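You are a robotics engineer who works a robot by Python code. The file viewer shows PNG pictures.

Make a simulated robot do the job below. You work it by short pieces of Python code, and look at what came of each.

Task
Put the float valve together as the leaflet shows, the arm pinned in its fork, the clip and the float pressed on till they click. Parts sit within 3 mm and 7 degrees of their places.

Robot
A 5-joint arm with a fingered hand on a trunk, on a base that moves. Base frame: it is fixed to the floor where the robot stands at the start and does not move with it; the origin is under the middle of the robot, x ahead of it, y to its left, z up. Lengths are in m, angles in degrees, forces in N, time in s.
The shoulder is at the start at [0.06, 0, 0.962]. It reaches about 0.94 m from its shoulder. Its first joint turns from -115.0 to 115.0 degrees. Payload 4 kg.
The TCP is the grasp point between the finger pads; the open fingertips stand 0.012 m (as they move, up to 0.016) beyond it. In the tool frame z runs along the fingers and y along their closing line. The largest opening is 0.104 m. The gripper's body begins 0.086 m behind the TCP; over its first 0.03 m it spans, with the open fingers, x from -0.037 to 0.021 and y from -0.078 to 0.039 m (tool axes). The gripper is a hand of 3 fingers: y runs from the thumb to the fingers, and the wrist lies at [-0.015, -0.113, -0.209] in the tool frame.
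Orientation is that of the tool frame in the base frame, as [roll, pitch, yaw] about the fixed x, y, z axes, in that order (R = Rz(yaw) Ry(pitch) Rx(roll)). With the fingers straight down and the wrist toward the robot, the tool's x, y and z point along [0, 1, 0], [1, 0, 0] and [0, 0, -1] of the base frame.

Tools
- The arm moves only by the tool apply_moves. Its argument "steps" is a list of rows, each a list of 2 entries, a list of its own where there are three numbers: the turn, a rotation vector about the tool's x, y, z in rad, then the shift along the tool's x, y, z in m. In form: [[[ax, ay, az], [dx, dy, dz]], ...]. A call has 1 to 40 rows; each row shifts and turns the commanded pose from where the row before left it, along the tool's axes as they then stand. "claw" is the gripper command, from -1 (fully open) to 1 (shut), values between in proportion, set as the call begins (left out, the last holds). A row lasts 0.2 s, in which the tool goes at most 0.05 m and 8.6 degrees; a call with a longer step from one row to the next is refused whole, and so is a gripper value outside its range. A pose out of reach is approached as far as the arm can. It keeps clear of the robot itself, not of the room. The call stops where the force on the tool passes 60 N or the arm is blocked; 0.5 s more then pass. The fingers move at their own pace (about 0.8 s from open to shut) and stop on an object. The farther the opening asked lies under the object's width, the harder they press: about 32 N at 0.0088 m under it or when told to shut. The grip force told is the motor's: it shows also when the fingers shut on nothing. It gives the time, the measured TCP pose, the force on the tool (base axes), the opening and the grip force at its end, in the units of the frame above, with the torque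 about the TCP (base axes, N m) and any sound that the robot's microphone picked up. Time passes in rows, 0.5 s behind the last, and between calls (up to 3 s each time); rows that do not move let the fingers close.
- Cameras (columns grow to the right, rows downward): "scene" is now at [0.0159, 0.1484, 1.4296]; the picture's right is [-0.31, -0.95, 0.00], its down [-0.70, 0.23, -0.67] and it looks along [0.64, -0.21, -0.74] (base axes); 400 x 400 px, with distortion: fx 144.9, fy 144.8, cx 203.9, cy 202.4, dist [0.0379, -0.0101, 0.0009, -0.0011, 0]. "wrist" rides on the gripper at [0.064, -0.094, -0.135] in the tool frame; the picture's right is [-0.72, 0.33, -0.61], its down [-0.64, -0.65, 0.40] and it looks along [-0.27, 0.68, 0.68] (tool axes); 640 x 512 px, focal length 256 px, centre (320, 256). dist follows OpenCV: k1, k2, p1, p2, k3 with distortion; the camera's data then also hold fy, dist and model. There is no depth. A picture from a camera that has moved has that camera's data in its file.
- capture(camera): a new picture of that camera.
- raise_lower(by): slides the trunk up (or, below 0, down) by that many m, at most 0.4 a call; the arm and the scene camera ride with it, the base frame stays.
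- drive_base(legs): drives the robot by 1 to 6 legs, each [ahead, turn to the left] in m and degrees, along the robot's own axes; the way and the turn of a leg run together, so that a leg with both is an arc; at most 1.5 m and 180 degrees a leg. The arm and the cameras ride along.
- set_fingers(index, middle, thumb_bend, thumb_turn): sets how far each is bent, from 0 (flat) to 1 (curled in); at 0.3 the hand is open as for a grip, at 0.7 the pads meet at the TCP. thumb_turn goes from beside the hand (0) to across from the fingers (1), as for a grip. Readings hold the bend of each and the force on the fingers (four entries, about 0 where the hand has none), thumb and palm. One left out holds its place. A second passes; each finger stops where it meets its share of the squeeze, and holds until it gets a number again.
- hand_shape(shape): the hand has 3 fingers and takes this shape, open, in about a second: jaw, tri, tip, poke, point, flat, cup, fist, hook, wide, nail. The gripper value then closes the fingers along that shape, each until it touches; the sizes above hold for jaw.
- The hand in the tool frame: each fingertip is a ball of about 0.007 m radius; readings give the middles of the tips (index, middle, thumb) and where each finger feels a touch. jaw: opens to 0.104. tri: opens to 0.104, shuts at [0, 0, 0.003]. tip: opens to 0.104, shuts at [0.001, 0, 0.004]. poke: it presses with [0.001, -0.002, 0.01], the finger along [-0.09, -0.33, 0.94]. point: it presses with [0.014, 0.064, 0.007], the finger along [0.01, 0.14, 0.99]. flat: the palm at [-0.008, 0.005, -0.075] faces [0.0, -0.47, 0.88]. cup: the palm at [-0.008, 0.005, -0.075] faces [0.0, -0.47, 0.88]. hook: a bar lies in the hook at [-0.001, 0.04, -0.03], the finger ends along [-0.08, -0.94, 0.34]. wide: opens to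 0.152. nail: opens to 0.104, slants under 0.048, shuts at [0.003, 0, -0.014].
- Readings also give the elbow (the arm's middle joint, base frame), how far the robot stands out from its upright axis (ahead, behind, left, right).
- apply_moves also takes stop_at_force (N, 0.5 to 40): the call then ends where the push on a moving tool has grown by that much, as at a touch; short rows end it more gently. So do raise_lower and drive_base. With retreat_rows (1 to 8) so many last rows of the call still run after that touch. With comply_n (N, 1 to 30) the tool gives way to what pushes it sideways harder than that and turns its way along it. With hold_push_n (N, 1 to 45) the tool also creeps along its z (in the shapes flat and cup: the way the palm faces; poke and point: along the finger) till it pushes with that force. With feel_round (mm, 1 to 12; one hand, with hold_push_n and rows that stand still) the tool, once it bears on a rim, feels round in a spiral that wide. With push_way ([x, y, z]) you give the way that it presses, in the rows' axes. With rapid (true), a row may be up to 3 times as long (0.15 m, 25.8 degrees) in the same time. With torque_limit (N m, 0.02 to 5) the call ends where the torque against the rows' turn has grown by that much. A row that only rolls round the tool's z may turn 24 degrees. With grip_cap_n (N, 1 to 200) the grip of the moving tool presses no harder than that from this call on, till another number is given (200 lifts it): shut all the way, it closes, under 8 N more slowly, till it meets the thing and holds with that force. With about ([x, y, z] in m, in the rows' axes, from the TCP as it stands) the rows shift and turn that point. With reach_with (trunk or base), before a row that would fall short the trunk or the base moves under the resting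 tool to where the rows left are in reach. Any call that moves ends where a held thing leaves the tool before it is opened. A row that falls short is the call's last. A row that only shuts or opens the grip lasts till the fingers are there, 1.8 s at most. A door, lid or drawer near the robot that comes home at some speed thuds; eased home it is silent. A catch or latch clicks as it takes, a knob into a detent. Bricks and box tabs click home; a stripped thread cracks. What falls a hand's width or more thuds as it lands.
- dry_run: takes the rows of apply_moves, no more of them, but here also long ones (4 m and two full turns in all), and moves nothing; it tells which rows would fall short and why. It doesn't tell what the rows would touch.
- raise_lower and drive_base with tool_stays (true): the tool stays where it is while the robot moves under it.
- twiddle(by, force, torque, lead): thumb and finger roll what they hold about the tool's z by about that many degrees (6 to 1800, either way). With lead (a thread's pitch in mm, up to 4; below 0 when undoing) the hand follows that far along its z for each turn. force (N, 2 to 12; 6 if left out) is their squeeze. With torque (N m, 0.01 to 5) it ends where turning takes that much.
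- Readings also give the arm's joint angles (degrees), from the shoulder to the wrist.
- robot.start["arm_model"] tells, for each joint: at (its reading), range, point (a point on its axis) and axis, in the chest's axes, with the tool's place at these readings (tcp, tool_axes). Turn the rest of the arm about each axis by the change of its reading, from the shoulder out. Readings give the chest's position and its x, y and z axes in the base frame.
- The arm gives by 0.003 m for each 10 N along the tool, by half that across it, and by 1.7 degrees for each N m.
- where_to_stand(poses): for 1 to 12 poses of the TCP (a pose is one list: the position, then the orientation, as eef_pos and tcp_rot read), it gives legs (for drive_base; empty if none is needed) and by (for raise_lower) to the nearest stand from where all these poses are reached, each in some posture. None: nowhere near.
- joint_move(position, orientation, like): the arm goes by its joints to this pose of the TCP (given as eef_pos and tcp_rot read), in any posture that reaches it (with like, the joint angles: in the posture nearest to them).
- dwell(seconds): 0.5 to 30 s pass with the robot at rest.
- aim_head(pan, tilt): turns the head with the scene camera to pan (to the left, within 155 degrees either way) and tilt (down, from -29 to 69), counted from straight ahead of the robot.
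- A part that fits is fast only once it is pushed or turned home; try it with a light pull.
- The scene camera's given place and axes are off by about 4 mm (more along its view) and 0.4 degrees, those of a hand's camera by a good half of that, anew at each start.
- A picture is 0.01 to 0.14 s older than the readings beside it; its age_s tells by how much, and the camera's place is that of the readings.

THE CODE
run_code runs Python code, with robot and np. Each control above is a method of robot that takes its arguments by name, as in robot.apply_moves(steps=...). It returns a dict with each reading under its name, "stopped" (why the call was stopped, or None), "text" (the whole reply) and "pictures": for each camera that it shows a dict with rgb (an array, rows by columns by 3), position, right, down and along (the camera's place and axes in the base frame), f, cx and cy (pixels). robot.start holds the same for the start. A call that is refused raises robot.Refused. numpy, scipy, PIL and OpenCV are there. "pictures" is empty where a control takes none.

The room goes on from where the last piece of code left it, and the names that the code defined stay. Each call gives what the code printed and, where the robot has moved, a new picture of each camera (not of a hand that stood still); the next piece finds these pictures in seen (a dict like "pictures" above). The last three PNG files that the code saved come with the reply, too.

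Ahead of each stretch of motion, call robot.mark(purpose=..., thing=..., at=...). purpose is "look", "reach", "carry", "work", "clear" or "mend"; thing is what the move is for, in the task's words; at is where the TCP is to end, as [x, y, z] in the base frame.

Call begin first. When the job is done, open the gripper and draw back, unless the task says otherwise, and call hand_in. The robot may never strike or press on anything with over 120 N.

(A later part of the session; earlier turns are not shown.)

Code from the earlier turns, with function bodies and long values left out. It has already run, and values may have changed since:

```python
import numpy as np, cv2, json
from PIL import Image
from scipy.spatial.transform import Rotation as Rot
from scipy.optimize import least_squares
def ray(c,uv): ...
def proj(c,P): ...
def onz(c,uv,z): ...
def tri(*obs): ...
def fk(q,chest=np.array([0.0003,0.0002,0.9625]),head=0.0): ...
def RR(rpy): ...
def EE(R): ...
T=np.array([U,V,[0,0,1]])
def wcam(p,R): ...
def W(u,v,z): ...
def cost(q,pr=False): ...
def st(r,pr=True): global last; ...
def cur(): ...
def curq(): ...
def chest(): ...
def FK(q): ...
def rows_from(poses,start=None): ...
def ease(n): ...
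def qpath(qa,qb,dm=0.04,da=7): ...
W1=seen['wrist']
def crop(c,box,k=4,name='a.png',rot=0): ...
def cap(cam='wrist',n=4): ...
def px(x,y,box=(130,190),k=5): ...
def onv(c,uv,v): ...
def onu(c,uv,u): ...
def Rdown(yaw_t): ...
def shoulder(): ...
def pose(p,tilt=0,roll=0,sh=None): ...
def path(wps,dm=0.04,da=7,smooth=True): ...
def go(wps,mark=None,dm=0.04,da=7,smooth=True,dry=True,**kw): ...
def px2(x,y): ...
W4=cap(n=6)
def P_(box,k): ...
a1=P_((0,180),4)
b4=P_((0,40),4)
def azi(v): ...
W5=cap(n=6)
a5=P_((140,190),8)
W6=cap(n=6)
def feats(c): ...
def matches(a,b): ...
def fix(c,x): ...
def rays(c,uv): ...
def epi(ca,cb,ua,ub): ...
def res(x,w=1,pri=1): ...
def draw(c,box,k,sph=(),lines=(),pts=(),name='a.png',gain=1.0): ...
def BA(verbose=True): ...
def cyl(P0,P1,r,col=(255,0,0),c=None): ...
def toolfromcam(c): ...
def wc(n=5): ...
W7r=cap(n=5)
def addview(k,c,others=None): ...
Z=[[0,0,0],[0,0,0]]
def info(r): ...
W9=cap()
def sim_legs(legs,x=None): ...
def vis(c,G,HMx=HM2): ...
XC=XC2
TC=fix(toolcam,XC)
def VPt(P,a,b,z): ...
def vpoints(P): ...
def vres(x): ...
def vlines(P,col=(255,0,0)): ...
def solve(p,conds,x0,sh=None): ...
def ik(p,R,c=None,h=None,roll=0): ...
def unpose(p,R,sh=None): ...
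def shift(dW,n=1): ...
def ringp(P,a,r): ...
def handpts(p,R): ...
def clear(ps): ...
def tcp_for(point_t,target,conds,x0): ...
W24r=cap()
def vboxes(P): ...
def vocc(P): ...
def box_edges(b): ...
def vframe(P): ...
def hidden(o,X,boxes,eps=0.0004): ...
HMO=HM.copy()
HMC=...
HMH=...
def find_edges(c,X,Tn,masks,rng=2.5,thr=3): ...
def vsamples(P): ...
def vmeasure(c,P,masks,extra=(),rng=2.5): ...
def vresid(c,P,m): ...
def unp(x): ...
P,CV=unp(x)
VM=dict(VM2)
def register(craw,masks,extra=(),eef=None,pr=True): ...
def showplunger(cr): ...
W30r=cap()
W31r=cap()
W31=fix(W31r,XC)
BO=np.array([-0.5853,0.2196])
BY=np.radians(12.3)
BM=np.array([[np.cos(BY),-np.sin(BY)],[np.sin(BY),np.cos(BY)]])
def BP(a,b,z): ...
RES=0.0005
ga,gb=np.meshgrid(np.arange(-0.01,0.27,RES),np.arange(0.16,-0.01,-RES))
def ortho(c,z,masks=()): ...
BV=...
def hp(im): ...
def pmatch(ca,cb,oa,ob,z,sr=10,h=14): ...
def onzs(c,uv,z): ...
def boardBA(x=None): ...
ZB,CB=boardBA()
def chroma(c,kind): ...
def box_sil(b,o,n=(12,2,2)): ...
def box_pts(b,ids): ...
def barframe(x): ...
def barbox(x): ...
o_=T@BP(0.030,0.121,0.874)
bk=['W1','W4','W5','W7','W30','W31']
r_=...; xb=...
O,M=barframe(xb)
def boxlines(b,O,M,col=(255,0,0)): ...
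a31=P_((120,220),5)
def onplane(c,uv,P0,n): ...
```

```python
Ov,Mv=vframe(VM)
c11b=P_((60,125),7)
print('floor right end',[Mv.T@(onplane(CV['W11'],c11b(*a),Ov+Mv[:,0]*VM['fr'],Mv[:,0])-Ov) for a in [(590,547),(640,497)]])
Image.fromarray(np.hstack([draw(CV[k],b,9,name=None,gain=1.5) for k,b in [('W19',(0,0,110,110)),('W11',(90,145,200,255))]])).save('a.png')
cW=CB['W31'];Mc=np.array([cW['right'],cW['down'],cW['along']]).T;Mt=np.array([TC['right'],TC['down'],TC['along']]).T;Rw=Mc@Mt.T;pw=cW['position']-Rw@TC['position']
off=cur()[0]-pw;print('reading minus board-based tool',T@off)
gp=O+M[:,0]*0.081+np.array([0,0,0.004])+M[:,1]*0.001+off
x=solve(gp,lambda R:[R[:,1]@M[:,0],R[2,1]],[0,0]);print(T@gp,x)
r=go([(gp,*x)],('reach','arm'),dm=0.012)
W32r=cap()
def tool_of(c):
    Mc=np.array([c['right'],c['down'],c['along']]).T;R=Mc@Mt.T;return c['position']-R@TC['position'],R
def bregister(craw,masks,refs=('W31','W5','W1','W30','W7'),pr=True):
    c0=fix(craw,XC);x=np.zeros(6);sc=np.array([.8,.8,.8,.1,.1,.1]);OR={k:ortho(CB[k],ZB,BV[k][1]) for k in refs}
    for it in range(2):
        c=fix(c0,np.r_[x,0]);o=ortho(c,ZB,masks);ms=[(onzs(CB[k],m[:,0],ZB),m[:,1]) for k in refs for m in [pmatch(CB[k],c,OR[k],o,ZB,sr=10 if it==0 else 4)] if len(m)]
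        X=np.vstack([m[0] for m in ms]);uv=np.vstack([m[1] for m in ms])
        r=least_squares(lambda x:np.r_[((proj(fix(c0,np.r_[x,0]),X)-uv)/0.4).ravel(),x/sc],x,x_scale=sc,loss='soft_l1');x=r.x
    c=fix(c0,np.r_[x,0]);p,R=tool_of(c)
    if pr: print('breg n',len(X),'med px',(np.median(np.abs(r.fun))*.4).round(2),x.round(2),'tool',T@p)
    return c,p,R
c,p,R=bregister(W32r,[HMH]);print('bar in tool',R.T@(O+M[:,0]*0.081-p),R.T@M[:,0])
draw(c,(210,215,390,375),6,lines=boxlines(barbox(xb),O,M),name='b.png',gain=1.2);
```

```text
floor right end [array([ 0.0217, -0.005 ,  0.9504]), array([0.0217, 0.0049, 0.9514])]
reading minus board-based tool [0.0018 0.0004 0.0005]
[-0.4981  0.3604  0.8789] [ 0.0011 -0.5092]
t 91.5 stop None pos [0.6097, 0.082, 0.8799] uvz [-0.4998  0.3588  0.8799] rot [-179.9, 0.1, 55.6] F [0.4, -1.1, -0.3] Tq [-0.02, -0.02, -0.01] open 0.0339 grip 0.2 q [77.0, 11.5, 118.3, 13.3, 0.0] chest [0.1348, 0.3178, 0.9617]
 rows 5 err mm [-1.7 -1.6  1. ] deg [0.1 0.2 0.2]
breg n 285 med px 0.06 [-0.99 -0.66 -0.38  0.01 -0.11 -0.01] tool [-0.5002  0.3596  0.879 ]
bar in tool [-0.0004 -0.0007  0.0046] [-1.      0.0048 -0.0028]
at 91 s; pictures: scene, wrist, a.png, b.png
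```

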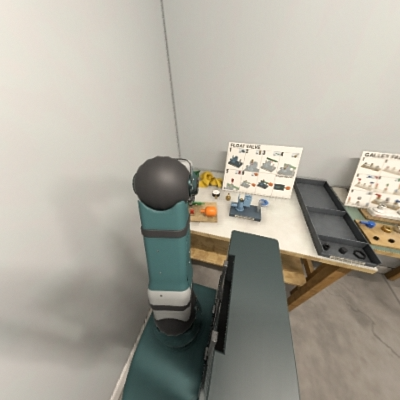

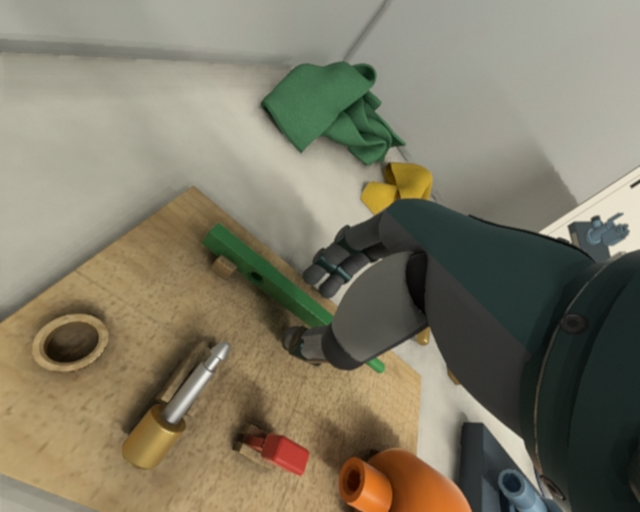

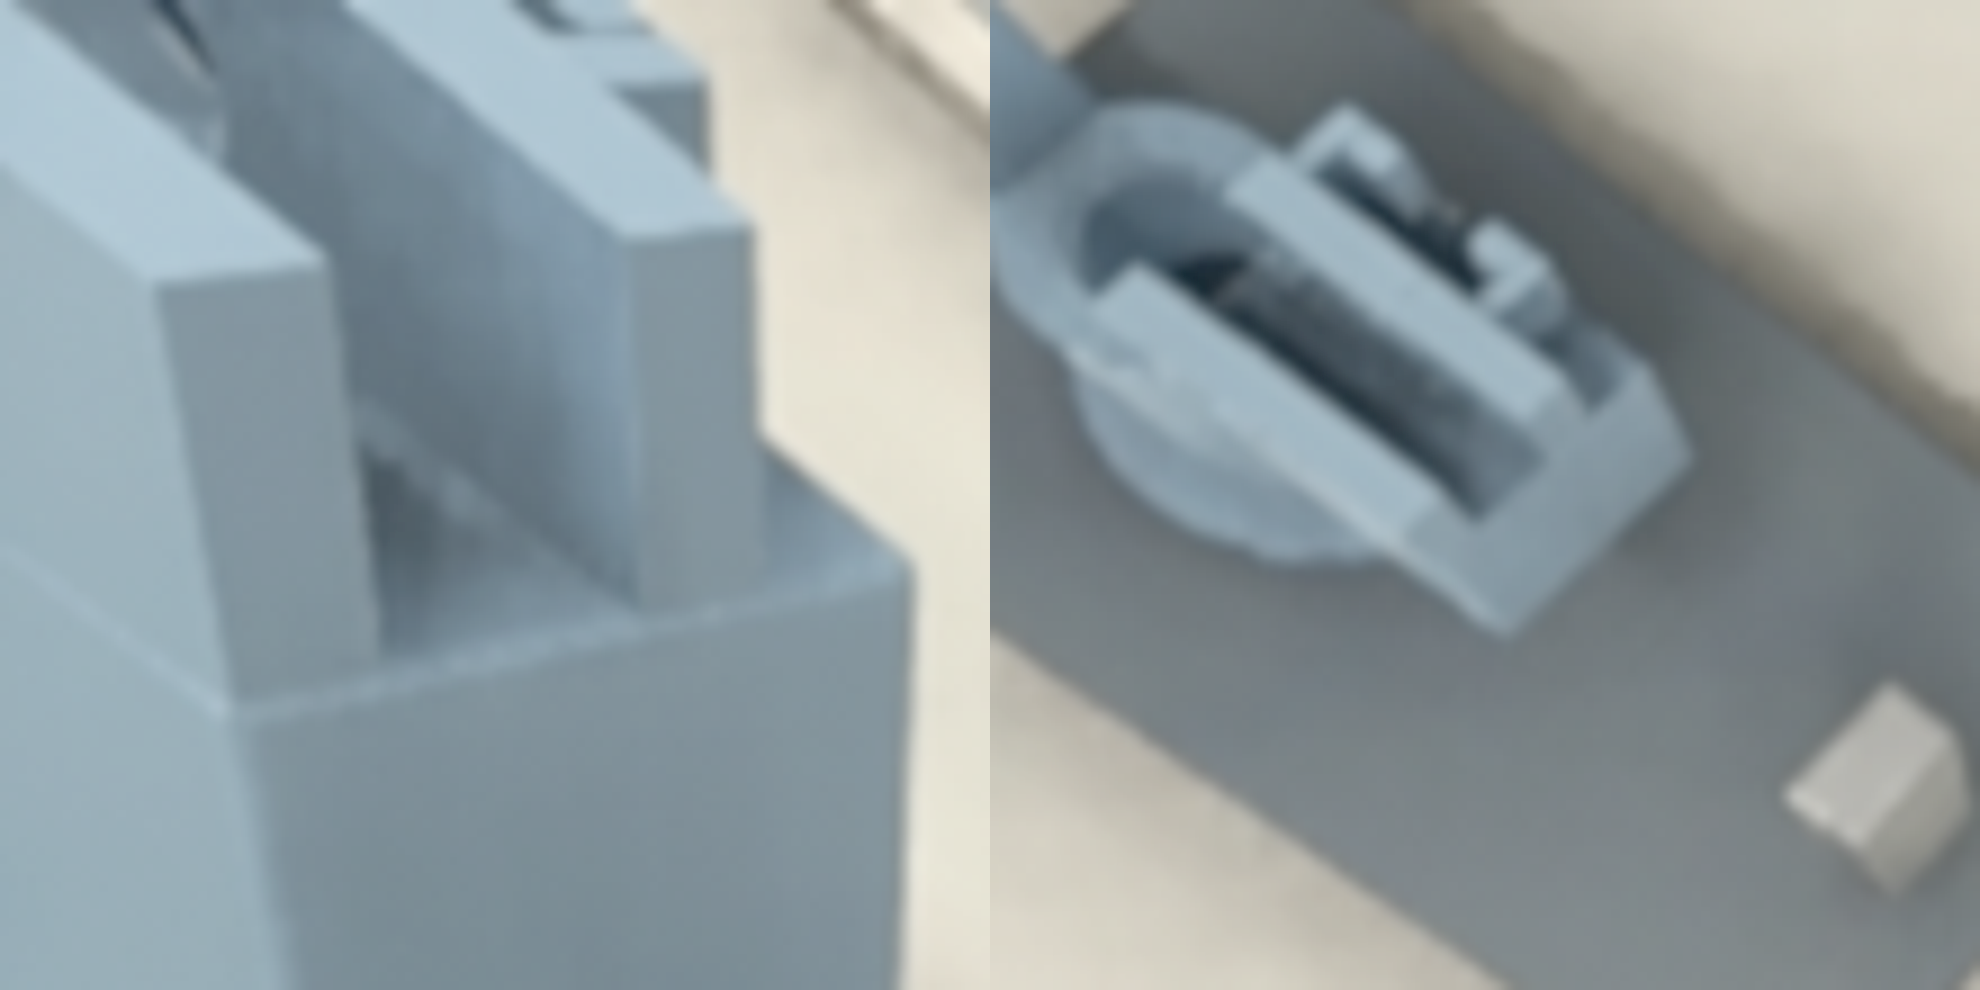

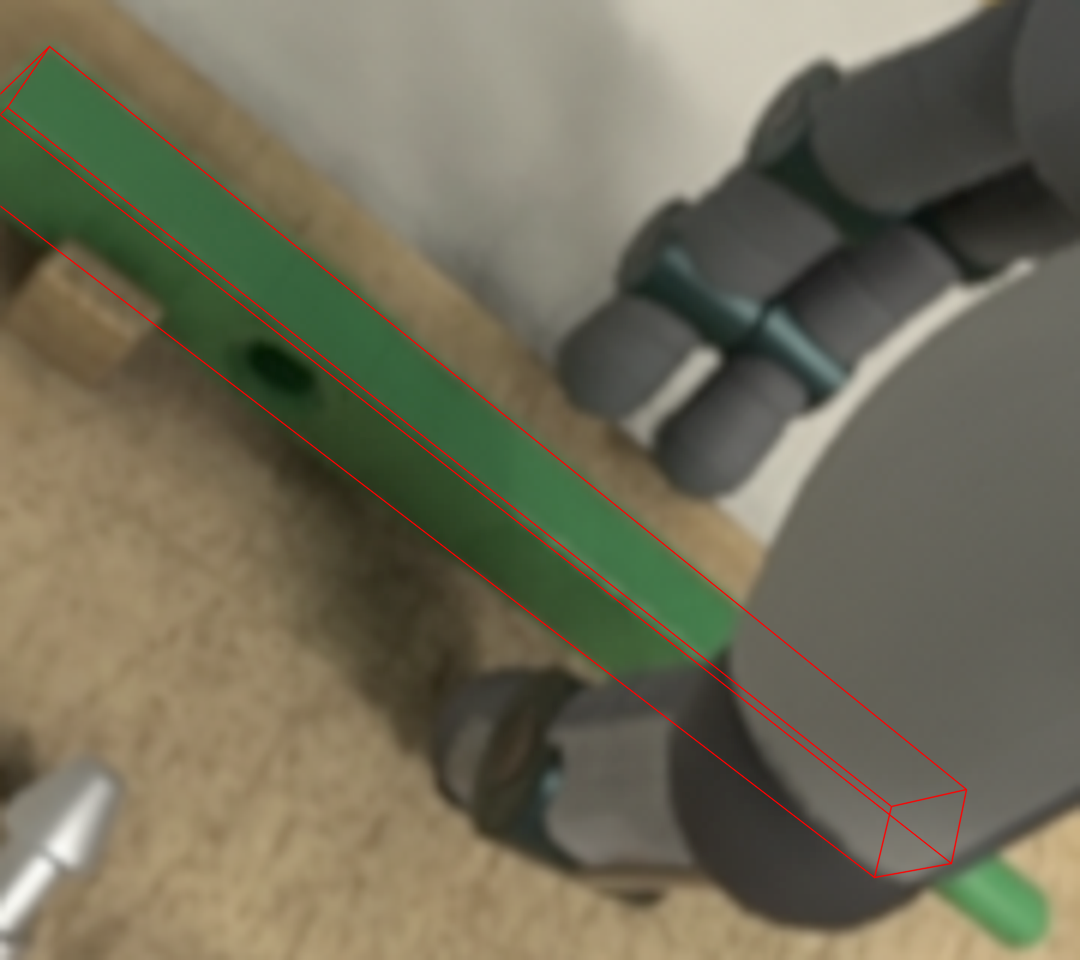

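```python
print('floor right end',[Mv.T@(onplane(CV['W19'],(a[0]/9,a[1]/9),Ov+Mv[:,0]*VM['fr'],Mv[:,0])-Ov) for a in [(380,660),(640,612),(325,262),(625,238),(912,562)]])
CB['W32']=c;BV['W32']=(W32r,[HMH])
r=st(robot.apply_moves(steps=[Z]*6,claw=1,grip_cap_n=18));info(r)
W33r=cap()
if r['grip_force']>8:
    robot.mark(purpose='carry',thing='arm',at=(cur()[0]+[0,0,.025]).tolist())
    r=st(robot.apply_moves(steps=shift(W(0,0,0.025),4)));info(r)
W34r=cap()
xb[8]=0.0068
HMB=np.array([(292,285),(300,265),(330,235),(385,205),(400,192),(440,194),(540,228),(600,250),(640,245),(640,512),(548,512),(514,440),(454,390),(425,330),(352,358),(325,352),(288,335),(286,315)],np.float32)
def fitbar(cr,x0,masks=[HMB],name='a.png'):
    """bar pose in the tool frame: x = left end's middle (3), rotation vector from the nominal axes (deg)"""
    tc=dict(TC,rgb=cr['rgb']);N=np.array([[-1,0,0],[0,1,0],[0,0,-1.]]).T;fr=lambda x:(x[:3],Rot.from_rotvec(np.radians(x[3:])).as_matrix()@N);x=np.array(x0,float);b=barbox(xb)
    for rg in (5,3,2):
        O,M=fr(x);ids,Tn=box_sil(b,M.T@(tc['position']-O),(40,3,4));ok,e,n,w=find_edges(chroma(tc,'green'),O+box_pts(b,ids)@M.T,Tn@M.T,masks,rg,8);ids=[i for i,a in zip(ids,ok) if a];e,n=e[ok],n[ok]
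        def f(x):
            O,M=fr(x);g=O+M[:,0]*0.081
            return np.r_[np.sum((proj(tc,O+box_pts(b,ids)@M.T)-e)*n,1)/0.4,(g-G0)/[0.002,0.001,0.0007],(x[3:]-x0[3:])/[3,0.7,2]]
        x=least_squares(f,x,x_scale=[.001]*3+[.3]*3,loss='soft_l1').x
    O,M=fr(x);print('bar: n',len(ids),'grip point',(O+M[:,0]*.081)*1e3,'rot',x[3:],'left end',O*1e3)
    if name: draw(tc,(195,215,395,385),6,lines=boxlines(b,O,M)+cyl(O+M[:,0]*.138,O+M[:,0]*.158,0.004,c=tc),name=name,gain=1.2)
    return x,O,M
G0=np.array([-0.0004,-0.0007,0.0046]);x0=np.array([0.0806,-0.0011,0.0048,0,-0.16,-0.27])
fitbar(W32r,x0,[HMH],None);fitbar(W33r,x0,name=None);xt,Ot,Mb=fitbar(W34r,x0)
```

```text
floor right end [array([ 0.0217, -0.006 ,  0.949 ]), array([0.0217, 0.0055, 0.9488]), array([ 0.0217, -0.0059,  0.9655]), array([0.0217, 0.0057, 0.9654]), array([0.0217, 0.0197, 0.9484])]
t 94.2 stop None pos [0.6095, 0.0821, 0.8801] uvz [-0.4997  0.3585  0.8801] rot [-179.9, 0.1, 55.6] F [-1.4, 0.5, 0.4] Tq [0.03, 0.02, 0.06] open 0.0046 grip 17.9 q [77.0, 11.4, 118.3, 13.3, 0.0] chest [0.1348, 0.3178, 0.9617]
{'bend': [0.7, 0.7, 0.66, 1.0], 'finger forces': [7.6, 7.2, 0.0, 0.0, 16.1, 0.0], 'fingertips': [[0.0075, 0.0074, 0.0041], [-0.0093, 0.0068, 0.0035], [-0.0004, -0.0122, 0.0025]], 'touch': [[0.0087, 0.0034, 0.0037], [-0.0086, 0.0025, 0.0034], [0.0005, -0.0068, 0.0024]]}
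t 95.4 stop None pos [0.6111, 0.0815, 0.9043] uvz [-0.5004  0.3601  0.9043] rot [-179.9, 0.0, 55.5] F [-0.2, -0.7, -0.8] Tq [0.04, 0.01, 0.0] open 0.0045 grip 18.0 q [76.9, 9.2, 116.7, 17.2, 0.0] chest [0.1349, 0.3177, 0.9617]
{'bend': [0.69, 0.7, 0.66, 1.0], 'finger forces': [8.1, 7.8, 0.0, 0.0, 15.7, 0.0], 'fingertips': [[0.0075, 0.0074, 0.0041], [-0.0093, 0.0068, 0.0035], [-0.0004, -0.0122, 0.0025]], 'touch': [[0.0075, 0.0029, 0.0039], [-0.0088, 0.0031, 0.0038], [0.0002, -0.0068, 0.0036]]}
bar: n 48 grip point [-0.7905 -0.8628  4.6281] rot [ 0.6914  0.0563 -0.4989] left end [80.2064 -1.5677  4.5443]
bar: n 41 grip point [-0.7775  0.3869  4.4984] rot [ 3.0914  0.1743 -0.2356] left end [80.2214  0.0606  4.2432]
bar: n 45 grip point [-0.8057  0.4224  4.2544] rot [-2.4512 -0.3501 -0.0803] left end [80.1927  0.3194  4.7516]
at 95 s; pictures: scene, wrist, a.png
```

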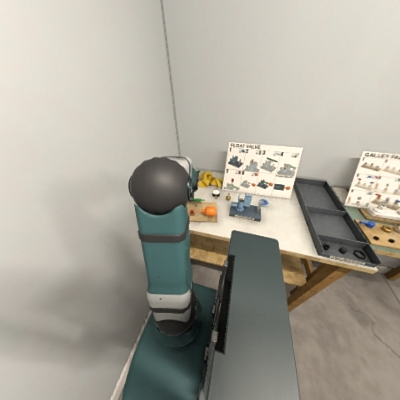

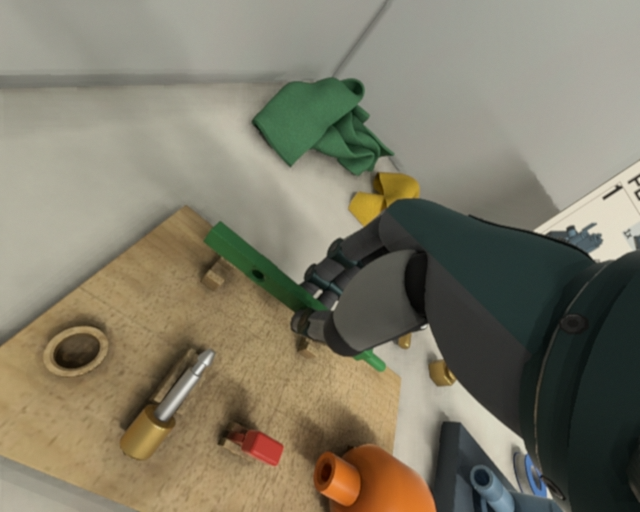

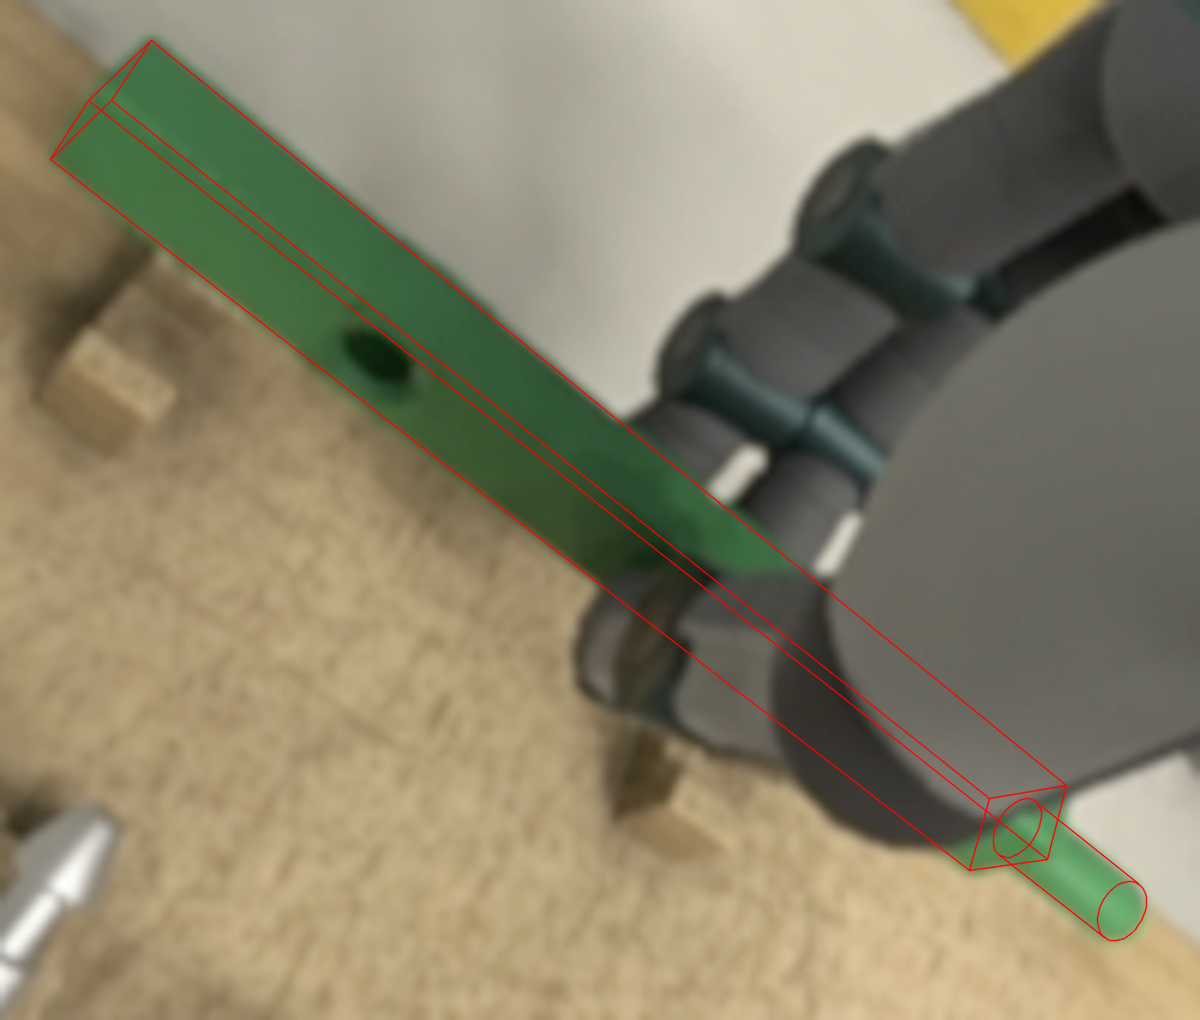

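```python
pc=T@cur()[0];su=(T@shoulder())[0]
r=go([(W(pc[0]+.01,pc[1]+.005,.95),0,0),(W(su-.0154,.389,1.0),0,0)],('carry','arm'),dm=0.02);info(r)
if r['stopped'] is None:
    robot.mark(purpose='carry',thing='arm',at=W(-.158,.386,1.0).tolist())
    r=st(robot.drive_base(legs=[[-(-0.1428-su),0]]));info(r);print(T@shoulder())
W35r=cap()
xt,Ot,Mb=fitbar(W35r,x0,name=None)
def barmask():
    pts=proj(TC,np.array([Ot+Mb@[a,b,c] for a in (-.001,.16) for b in (-.006,.006) for c in (-.008,.008)]));return cv2.convexHull(pts.astype(np.float32)).reshape(-1,2)
def showbar(cr,box=(170,200,400,400),k=5):
    c,p,R=register(cr,[HMB,barmask()],eef=cur());O=p+R@Ot;M=R@Mb
    f=lambda a:(Mv.T@(O+M[:,0]*a-Ov)-[0,0,VM['zh']])*1e3
    print('bar vs valve (mm): left end',f(0),'hole',f(.038),'fork end',f(.06),'post',f(.107),'roll',np.degrees(np.arcsin((Mv.T@M)[2,1])))
    draw(c,box,k,lines=vlines(VM)+boxlines(barbox(xb),O,M,(255,255,0)),gain=1.2);return c,p,R
c,p,R=showbar(W35r)
```

```text
t 97.9 stop None pos [0.5524, -0.0155, 0.9985] uvz [-0.3912  0.3904  0.9985] rot [179.8, 0.1, 43.5] F [-0.9, 0.0, 0.4] Tq [-0.01, -0.01, 0.01] open 0.0047 grip 17.6 q [89.1, 5.3, 105.1, 32.3, -0.2] chest [0.1349, 0.3178, 0.9617]
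 rows 10 err mm [ 0.4  1.4 -1.5] deg [-0.2 -0.1 -0.2]
{'bend': [0.7, 0.7, 0.66, 1.0], 'finger forces': [7.8, 7.5, 0.0, 0.0, 15.3, 0.1], 'fingertips': [[0.0064, 0.007, 0.0045], [-0.0093, 0.0068, 0.0035], [-0.0004, -0.0122, 0.0025]], 'touch': [[0.0072, 0.0031, 0.0034], [-0.0088, 0.003, 0.0029], [-0.0005, -0.0075, 0.0035]]}
t 99.8 stop None pos [0.3845, -0.1669, 0.9996] uvz [-0.1651  0.3853  0.9996] rot [179.7, 0.1, 43.7] F [1.0, 0.0, 0.8] Tq [0.03, -0.01, 0.01] open 0.0047 grip 18.0 q [89.2, 5.3, 105.2, 32.3, -0.3] chest [-0.0335, 0.1653, 0.9619]
{'bend': [0.7, 0.7, 0.66, 1.0], 'finger forces': [8.0, 7.4, 0.1, 0.0, 15.3, 0.0], 'fingertips': [[0.0064, 0.007, 0.0045], [-0.0093, 0.0068, 0.0035], [-0.0004, -0.0122, 0.0025]], 'touch': [[0.0082, 0.0024, 0.0042], [-0.0091, 0.0034, 0.003], [-0.0008, -0.0067, 0.0035]]}
[-0.1491 -0.1425  0.9619]
bar: n 43 grip point [-1.3454  0.5814  4.7839] rot [-4.1051 -0.3271  0.3213] left end [79.652   1.0518  5.2296]
reg n 124 med 0.18 corr [-1.21 -0.48 -0.22  0.03 -0.01  0.01] tool [-0.1659  0.3857  0.9988]
bar vs valve (mm): left end [-45.0917   0.0291  35.4508] hole [-7.0934  0.0556 35.8105] fork end [14.9056  0.0709 36.0187] post [61.9035  0.1037 36.4636] roll 4.372736574314279
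at 100 s; pictures: scene, wrist, a.png
```

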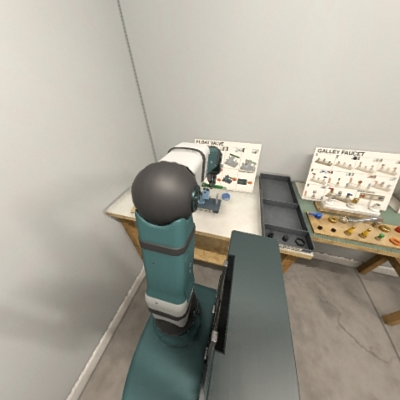

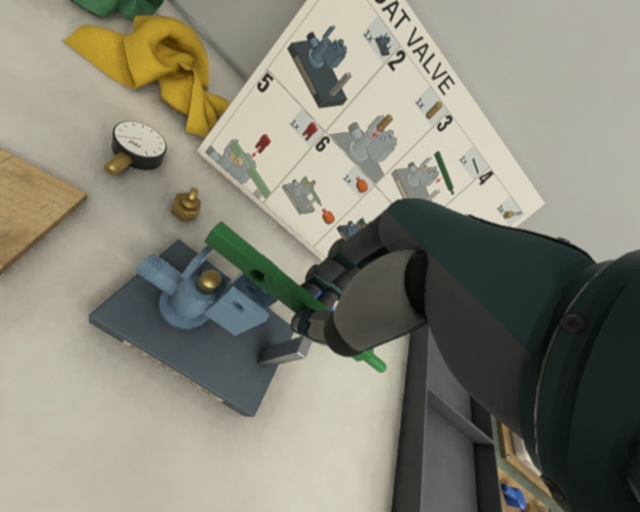

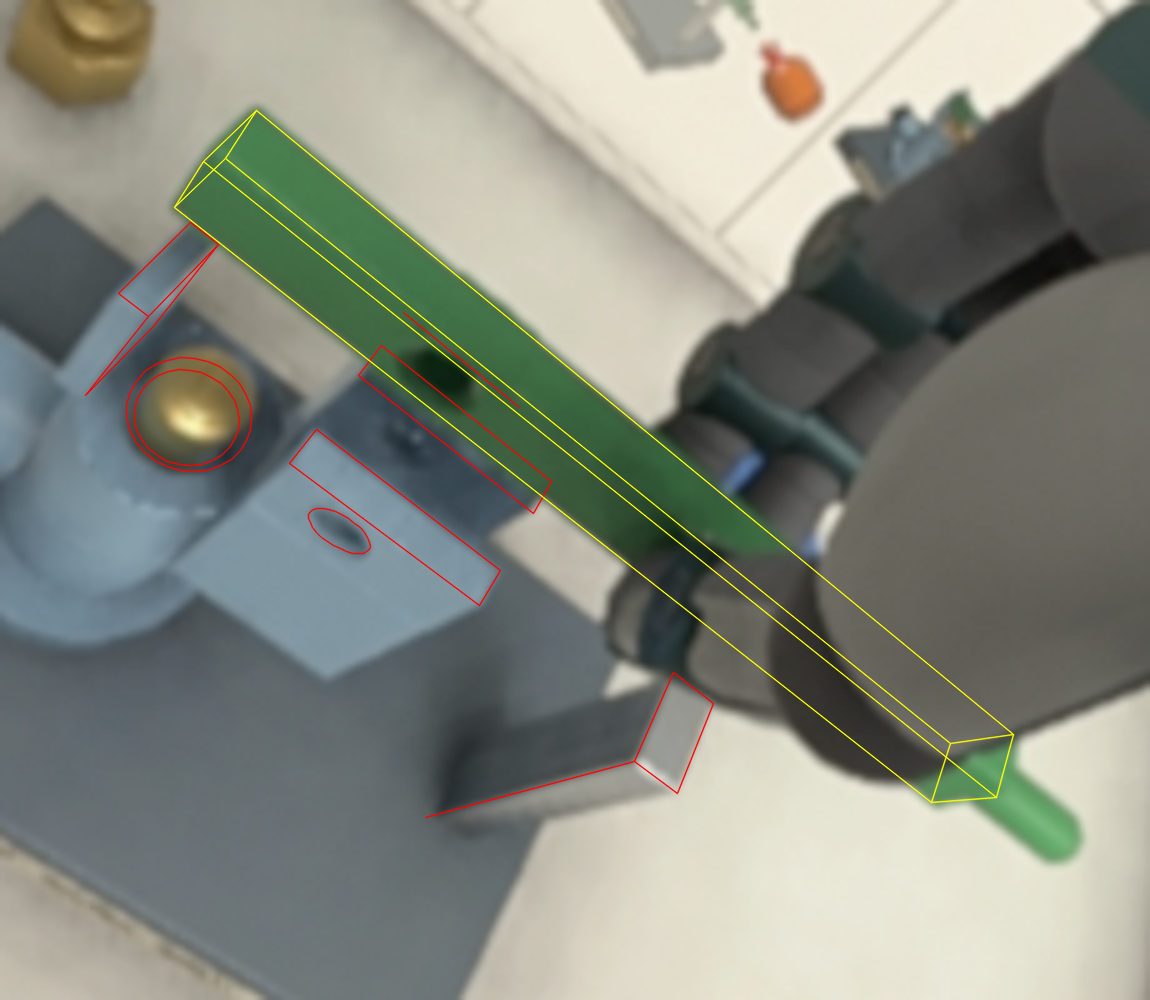

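```python
xb[8]=0.0071
xt,Ot,Mb=fitbar(W35r,x0,name=None)
Mb=Rot.from_rotvec(np.radians([0,-0.2,xt[5]])).as_matrix()@np.array([[-1,0,0],[0,1,0],[0,0,-1.]]).T;Ot=Ot.copy()
print('hole in bar',Mb.T@(onplane(TC,(195+374/6,215+362/6),Ot-Mb[:,1]*.005,Mb[:,1])-Ot))
def barplan(p,R,a,b,z):
    """TCP target (in reading coordinates) that puts the bar's hole at a,b,z from the fork's axis"""
    offr=cur()[0]-p;dR=R.T@cur()[1]
    tgt=Ov+Mv@[a,b,VM['zh']+z];hp_=Ot+Mb[:,0]*.038
    pt,x=tcp_for(hp_,tgt,lambda Q:[(Q@dR.T@Mb[:,0])@Mv[:,1],(Q@dR.T)[2,1]],[0,0]);return pt+offr,x
pt,x=barplan(p,R,0.001,0,0.018);print(T@pt,x)
pc=T@cur()[0]
r=go([(pt+[0,0,0.008],*x),(pt,*x)],('carry','arm'),dm=0.006);info(r)
W36r=cap();c,p,R=showbar(W36r,(190,205,340,355),8)
```

```text
bar: n 44 grip point [-1.3865  0.4039  4.6235] rot [-6.6708 -0.2732  0.3122] left end [79.6114  0.8667  4.9831]
hole in bar [ 0.0376 -0.005   0.0007]
[-0.1571  0.3854  0.982 ] [ 0.0401 -1.1753]
t 100.9 stop None pos [0.3791, -0.1734, 0.9802] uvz [-0.1568  0.3863  0.9802] rot [-179.9, 0.8, 43.7] F [0.3, -0.6, 0.1] Tq [0.03, 0.0, -0.02] open 0.0047 grip 18.1 q [90.1, 6.3, 106.8, 29.9, -1.4] chest [-0.033, 0.1657, 0.9619]
 rows 4 err mm [ 0.4  0.9 -1.8] deg [ 0.1 -0.1 -0.1]
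{'bend': [0.7, 0.7, 0.66, 1.0], 'finger forces': [8.0, 7.4, 0.1, 0.1, 15.3, 0.0], 'fingertips': [[0.0064, 0.007, 0.0045], [-0.0093, 0.0068, 0.0035], [-0.0004, -0.0122, 0.0025]], 'touch': [[0.0077, 0.003, 0.0046], [-0.0088, 0.0027, 0.0032], [-0.0003, -0.007, 0.0036]]}
reg n 93 med 0.18 corr [-0.08  0.14 -0.35  0.02  0.09 -0.04] tool [-0.1577  0.3862  0.9799]
bar vs valve (mm): left end [-36.8007   0.3163  15.8874] hole [ 1.1928  0.3418 16.5927] fork end [23.189   0.3566 17.0011] post [70.1809  0.3881 17.8734] roll -0.08237761189291008
at 101 s; pictures: scene, wrist, a.png
```

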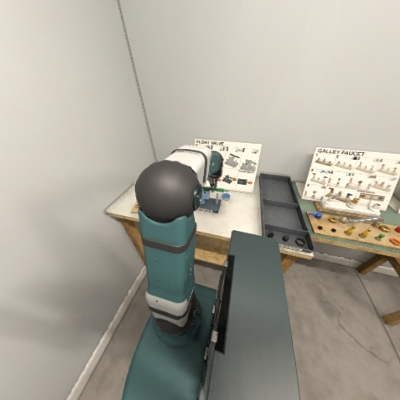

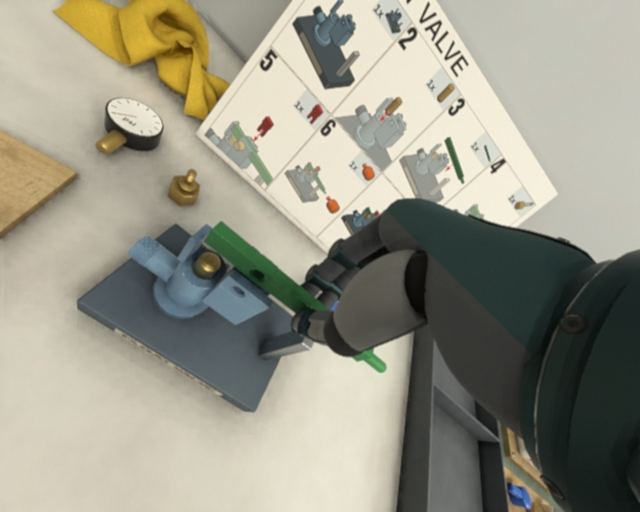

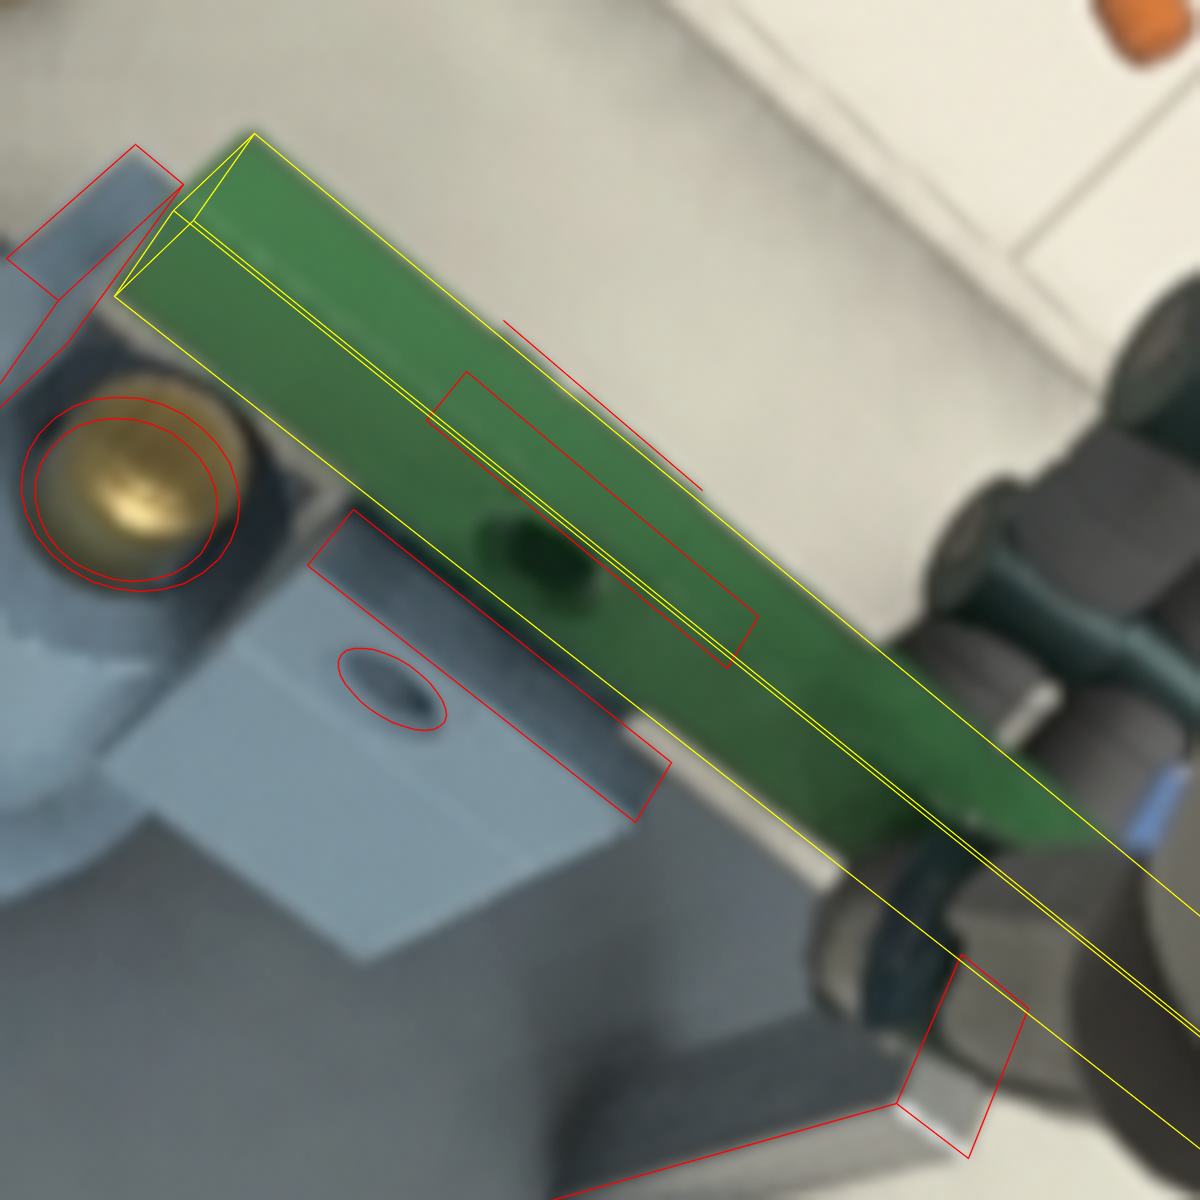

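```python
robot.mark(purpose='carry',thing='arm',at=(cur()[0]-[0,0,.018]).tolist())
r=st(robot.apply_moves(steps=shift(W(-0.0003,-0.0003,-0.002),1)+shift(W(0,0,-0.019),8),stop_at_force=4));info(r);print(T@np.array(r['ft_force']),T@np.array(r['ft_torque']))
W37r=cap();c,p,R=showbar(W37r,(190,205,340,355),8)
```

```text
t 102.6 stop stopped in row 6: the force on the tool changed by as much as was asked; the commanded pose now lies on the row's line, as far along as the tool got pos [0.3802, -0.1724, 0.9751] uvz [-0.1582  0.3863  0.9751] rot [-179.9, 0.8, 43.7] F [0.8, -0.8, 2.1] Tq [0.04, -0.03, 0.0] open 0.0038 grip 18.2 q [90.0, 6.5, 107.6, 28.9, -1.2] chest [-0.0332, 0.1657, 0.9619]
{'bend': [0.7, 0.7, 0.66, 1.0], 'finger forces': [8.5, 7.5, 0.1, 0.1, 15.7, 0.0], 'fingertips': [[0.0064, 0.007, 0.0045], [-0.0093, 0.0068, 0.0035], [-0.0014, -0.0119, 0.0032]], 'touch': [[0.0074, 0.0031, 0.0036], [-0.009, 0.0034, 0.0034], [-0.0013, -0.0077, 0.0024]]}
[-0.0329  1.1309  2.1   ] [-0.0085  0.0493  0.    ]
reg n 86 med 0.19 corr [0.45 1.19 0.98 0.01 0.08 0.  ] tool [-0.1588  0.3859  0.9743]
bar vs valve (mm): left end [-37.9231   0.0302  10.3575] hole [ 0.0709  0.021  11.0338] fork end [22.0674  0.0157 11.4254] post [69.0599  0.0044 12.262 ] roll 0.008500426532396634
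at 103 s; pictures: scene, wrist, a.png
```

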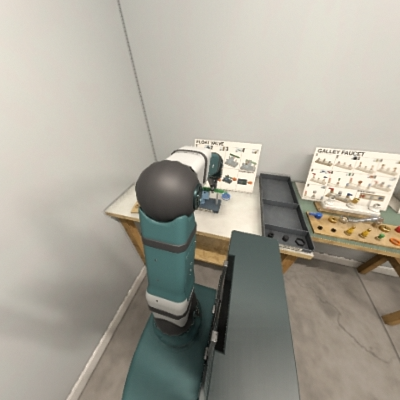

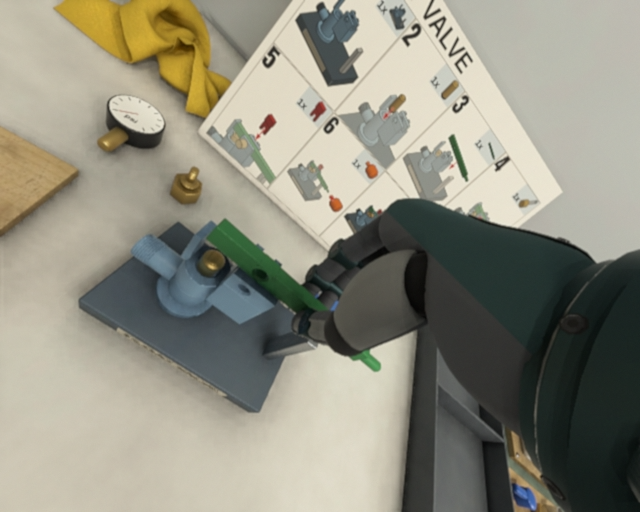

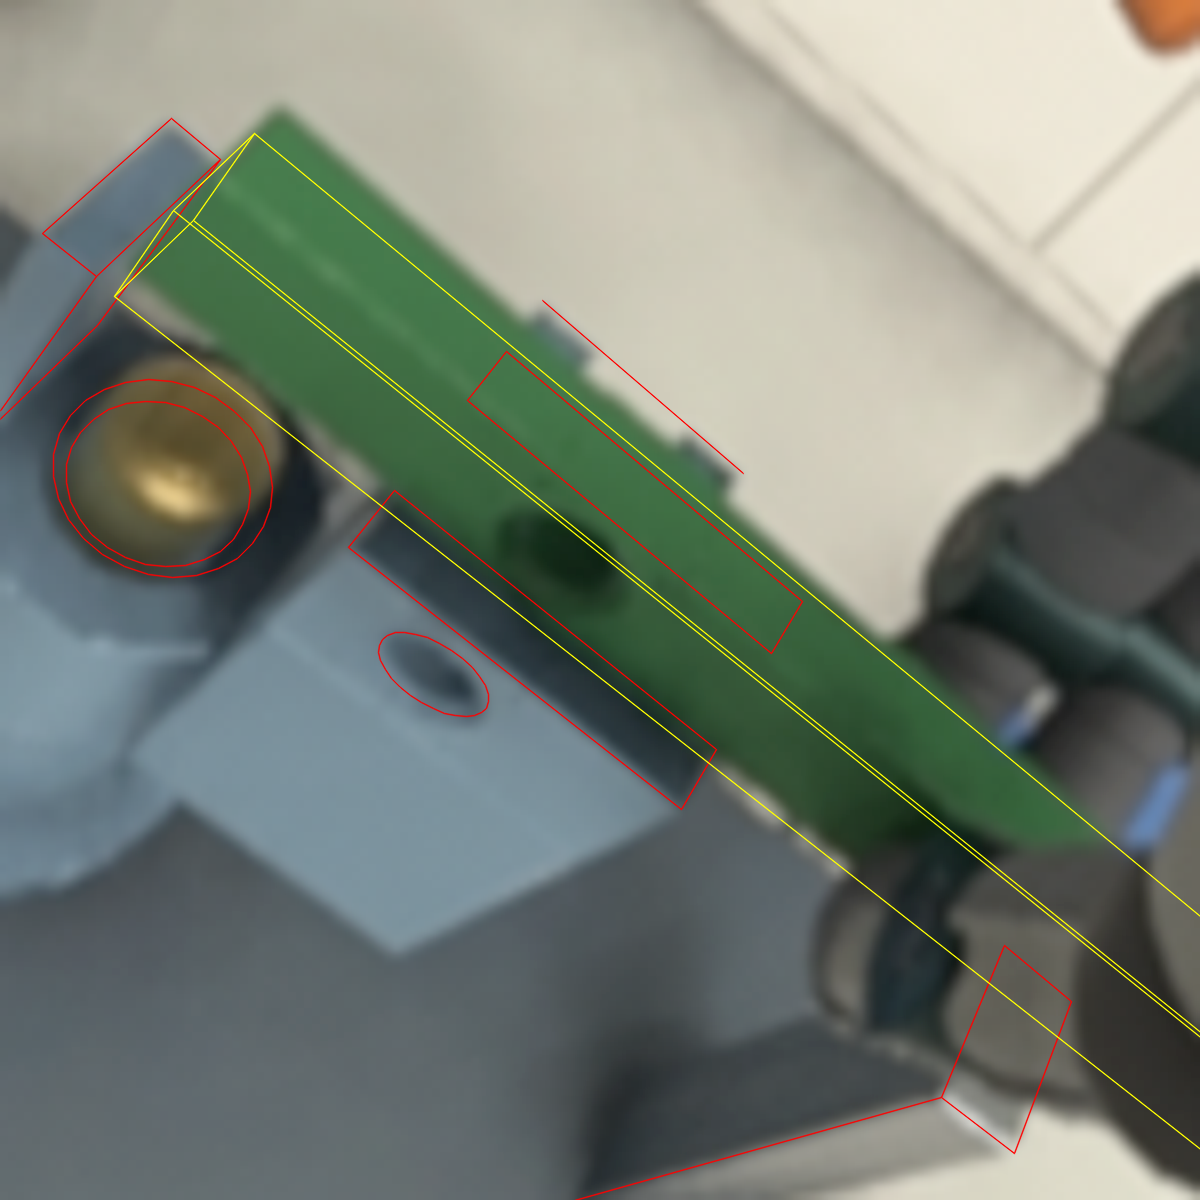

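```python
x37,O37,M37=fitbar(W37r,x0+[0,0.001,-0.004,0,3,0],name=None)
ims=[draw(cc,(222,255,302,325),12,name=None,gain=1.9) for cc in (fix(W36r,XC),c)]
Image.fromarray(np.hstack(ims)).save('a.png')
O=p+R@O37;M=R@M37
print([ (Mv.T@(O+M[:,0]*a-Ov)-[0,0,VM['zh']])*1e3 for a in (0,.026,.06,.107)])
```

```text
bar: n 43 grip point [-1.4765  0.6356  5.1911] rot [ 1.1513  4.0021 -0.6182] left end [79.3213 -0.1808 -0.4704]
[array([-37.7056,  -1.0165,  15.8145]), array([-11.7489,  -0.6191,  14.3686]), array([22.1945, -0.0995, 12.4777]), array([69.1163,  0.6188,  9.8639])]
at 103 s; pictures: a.png
```

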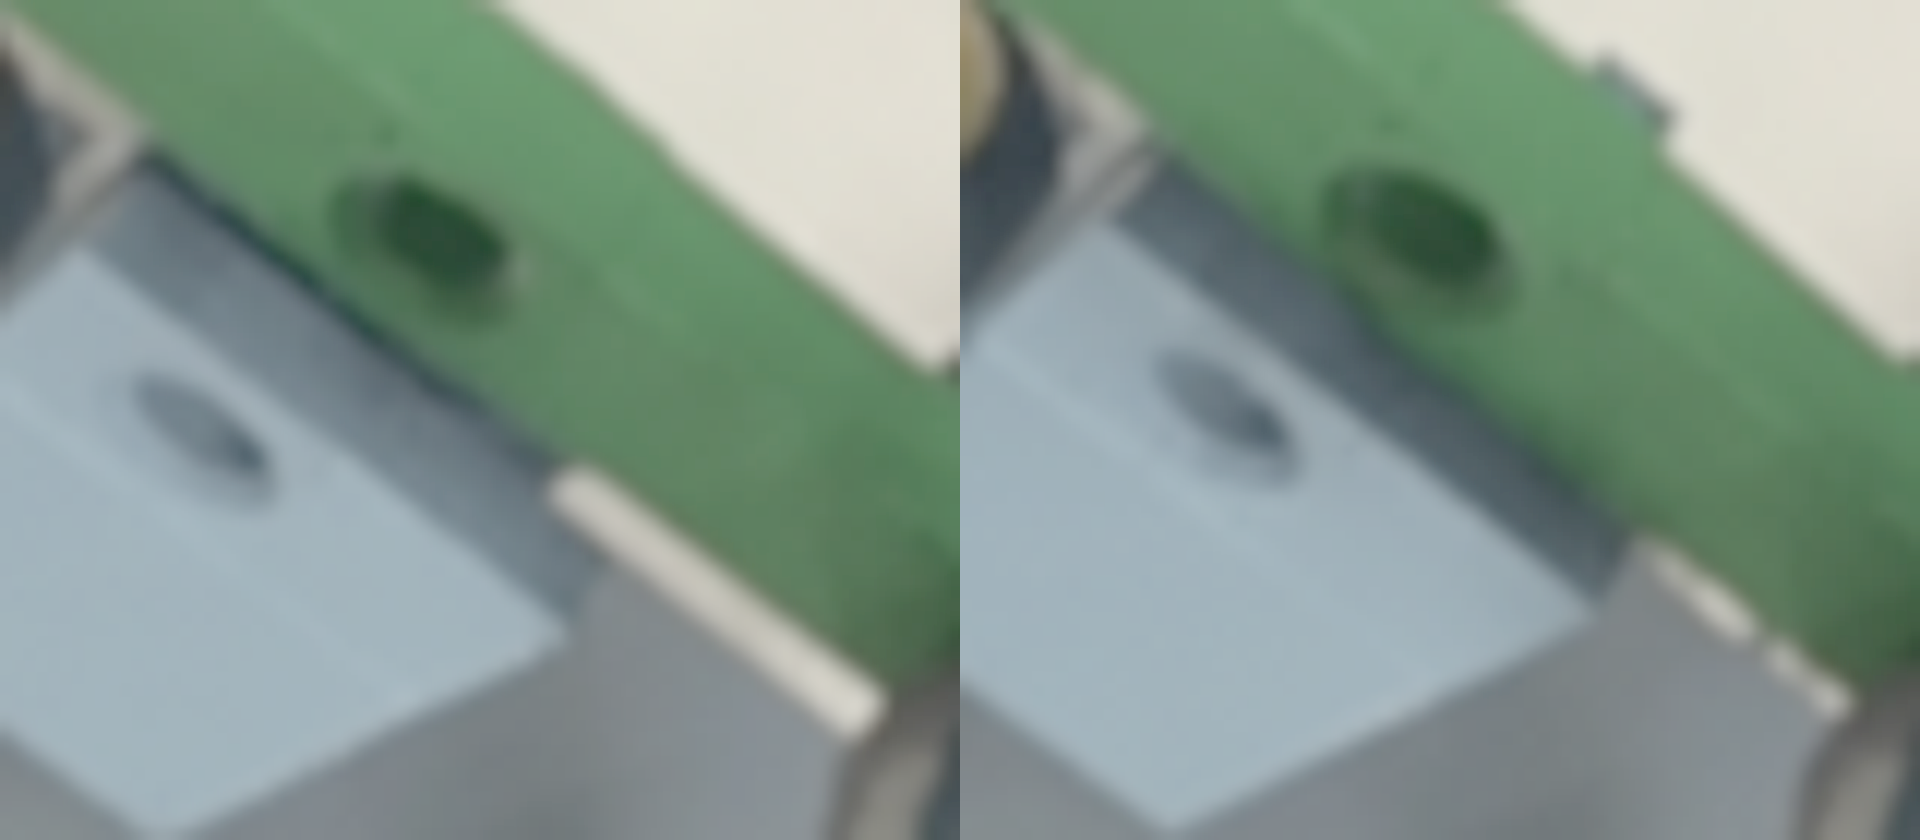

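```python
Mb=Rot.from_rotvec(np.radians([0,3.1,0.2])).as_matrix()@np.array([[-1,0,0],[0,1,0],[0,0,-1.]]).T;Ot=np.array([-0.0007,-0.0008,0.0028])-Mb[:,0]*.081
r=st(robot.apply_moves(steps=shift(W(0.0006,0.0018,0.0003),2)+shift(W(0,0,-0.016),7),stop_at_force=4));info(r);print(T@np.array(r['ft_force']),T@np.array(r['ft_torque']))
W38r=cap();c,p,R=showbar(W38r,(190,205,340,355),8)
```

```text
t 104.5 stop stopped in row 7: the force on the tool changed by as much as was asked; the commanded pose now lies on the row's line, as far along as the tool got pos [0.3818, -0.1729, 0.9694] uvz [-0.1591  0.3878  0.9694] rot [-179.9, 0.8, 43.7] F [-0.8, -0.7, 4.2] Tq [0.06, -0.04, 0.04] open 0.0037 grip 18.3 q [89.9, 7.2, 107.7, 28.1, -1.1] chest [-0.0334, 0.1656, 0.9619]
{'bend': [0.7, 0.7, 0.66, 1.0], 'finger forces': [8.3, 8.6, 0.1, 0.0, 17.3, 0.1], 'fingertips': [[0.0074, 0.0056, 0.0036], [-0.0077, 0.0075, 0.0037], [-0.0014, -0.0119, 0.0032]], 'touch': [[0.0066, 0.0021, 0.0023], [-0.0091, 0.0036, 0.0041], [-0.0008, -0.0073, 0.0028]]}
[ 1.0623 -0.0398  4.2   ] [-0.0162  0.0703  0.04  ]
reg n 81 med 0.15 corr [-1.15  0.19 -0.45 -0.02  0.02 -0.02] tool [-0.1589  0.3877  0.9689]
bar vs valve (mm): left end [-38.6966   0.4923  11.6224] hole [-0.7288  0.5625 10.0591] fork end [21.2525  0.6032  9.1541] post [68.2126  0.69    7.2206] roll 0.013087474206802584
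at 105 s; pictures: scene, wrist, a.png
```

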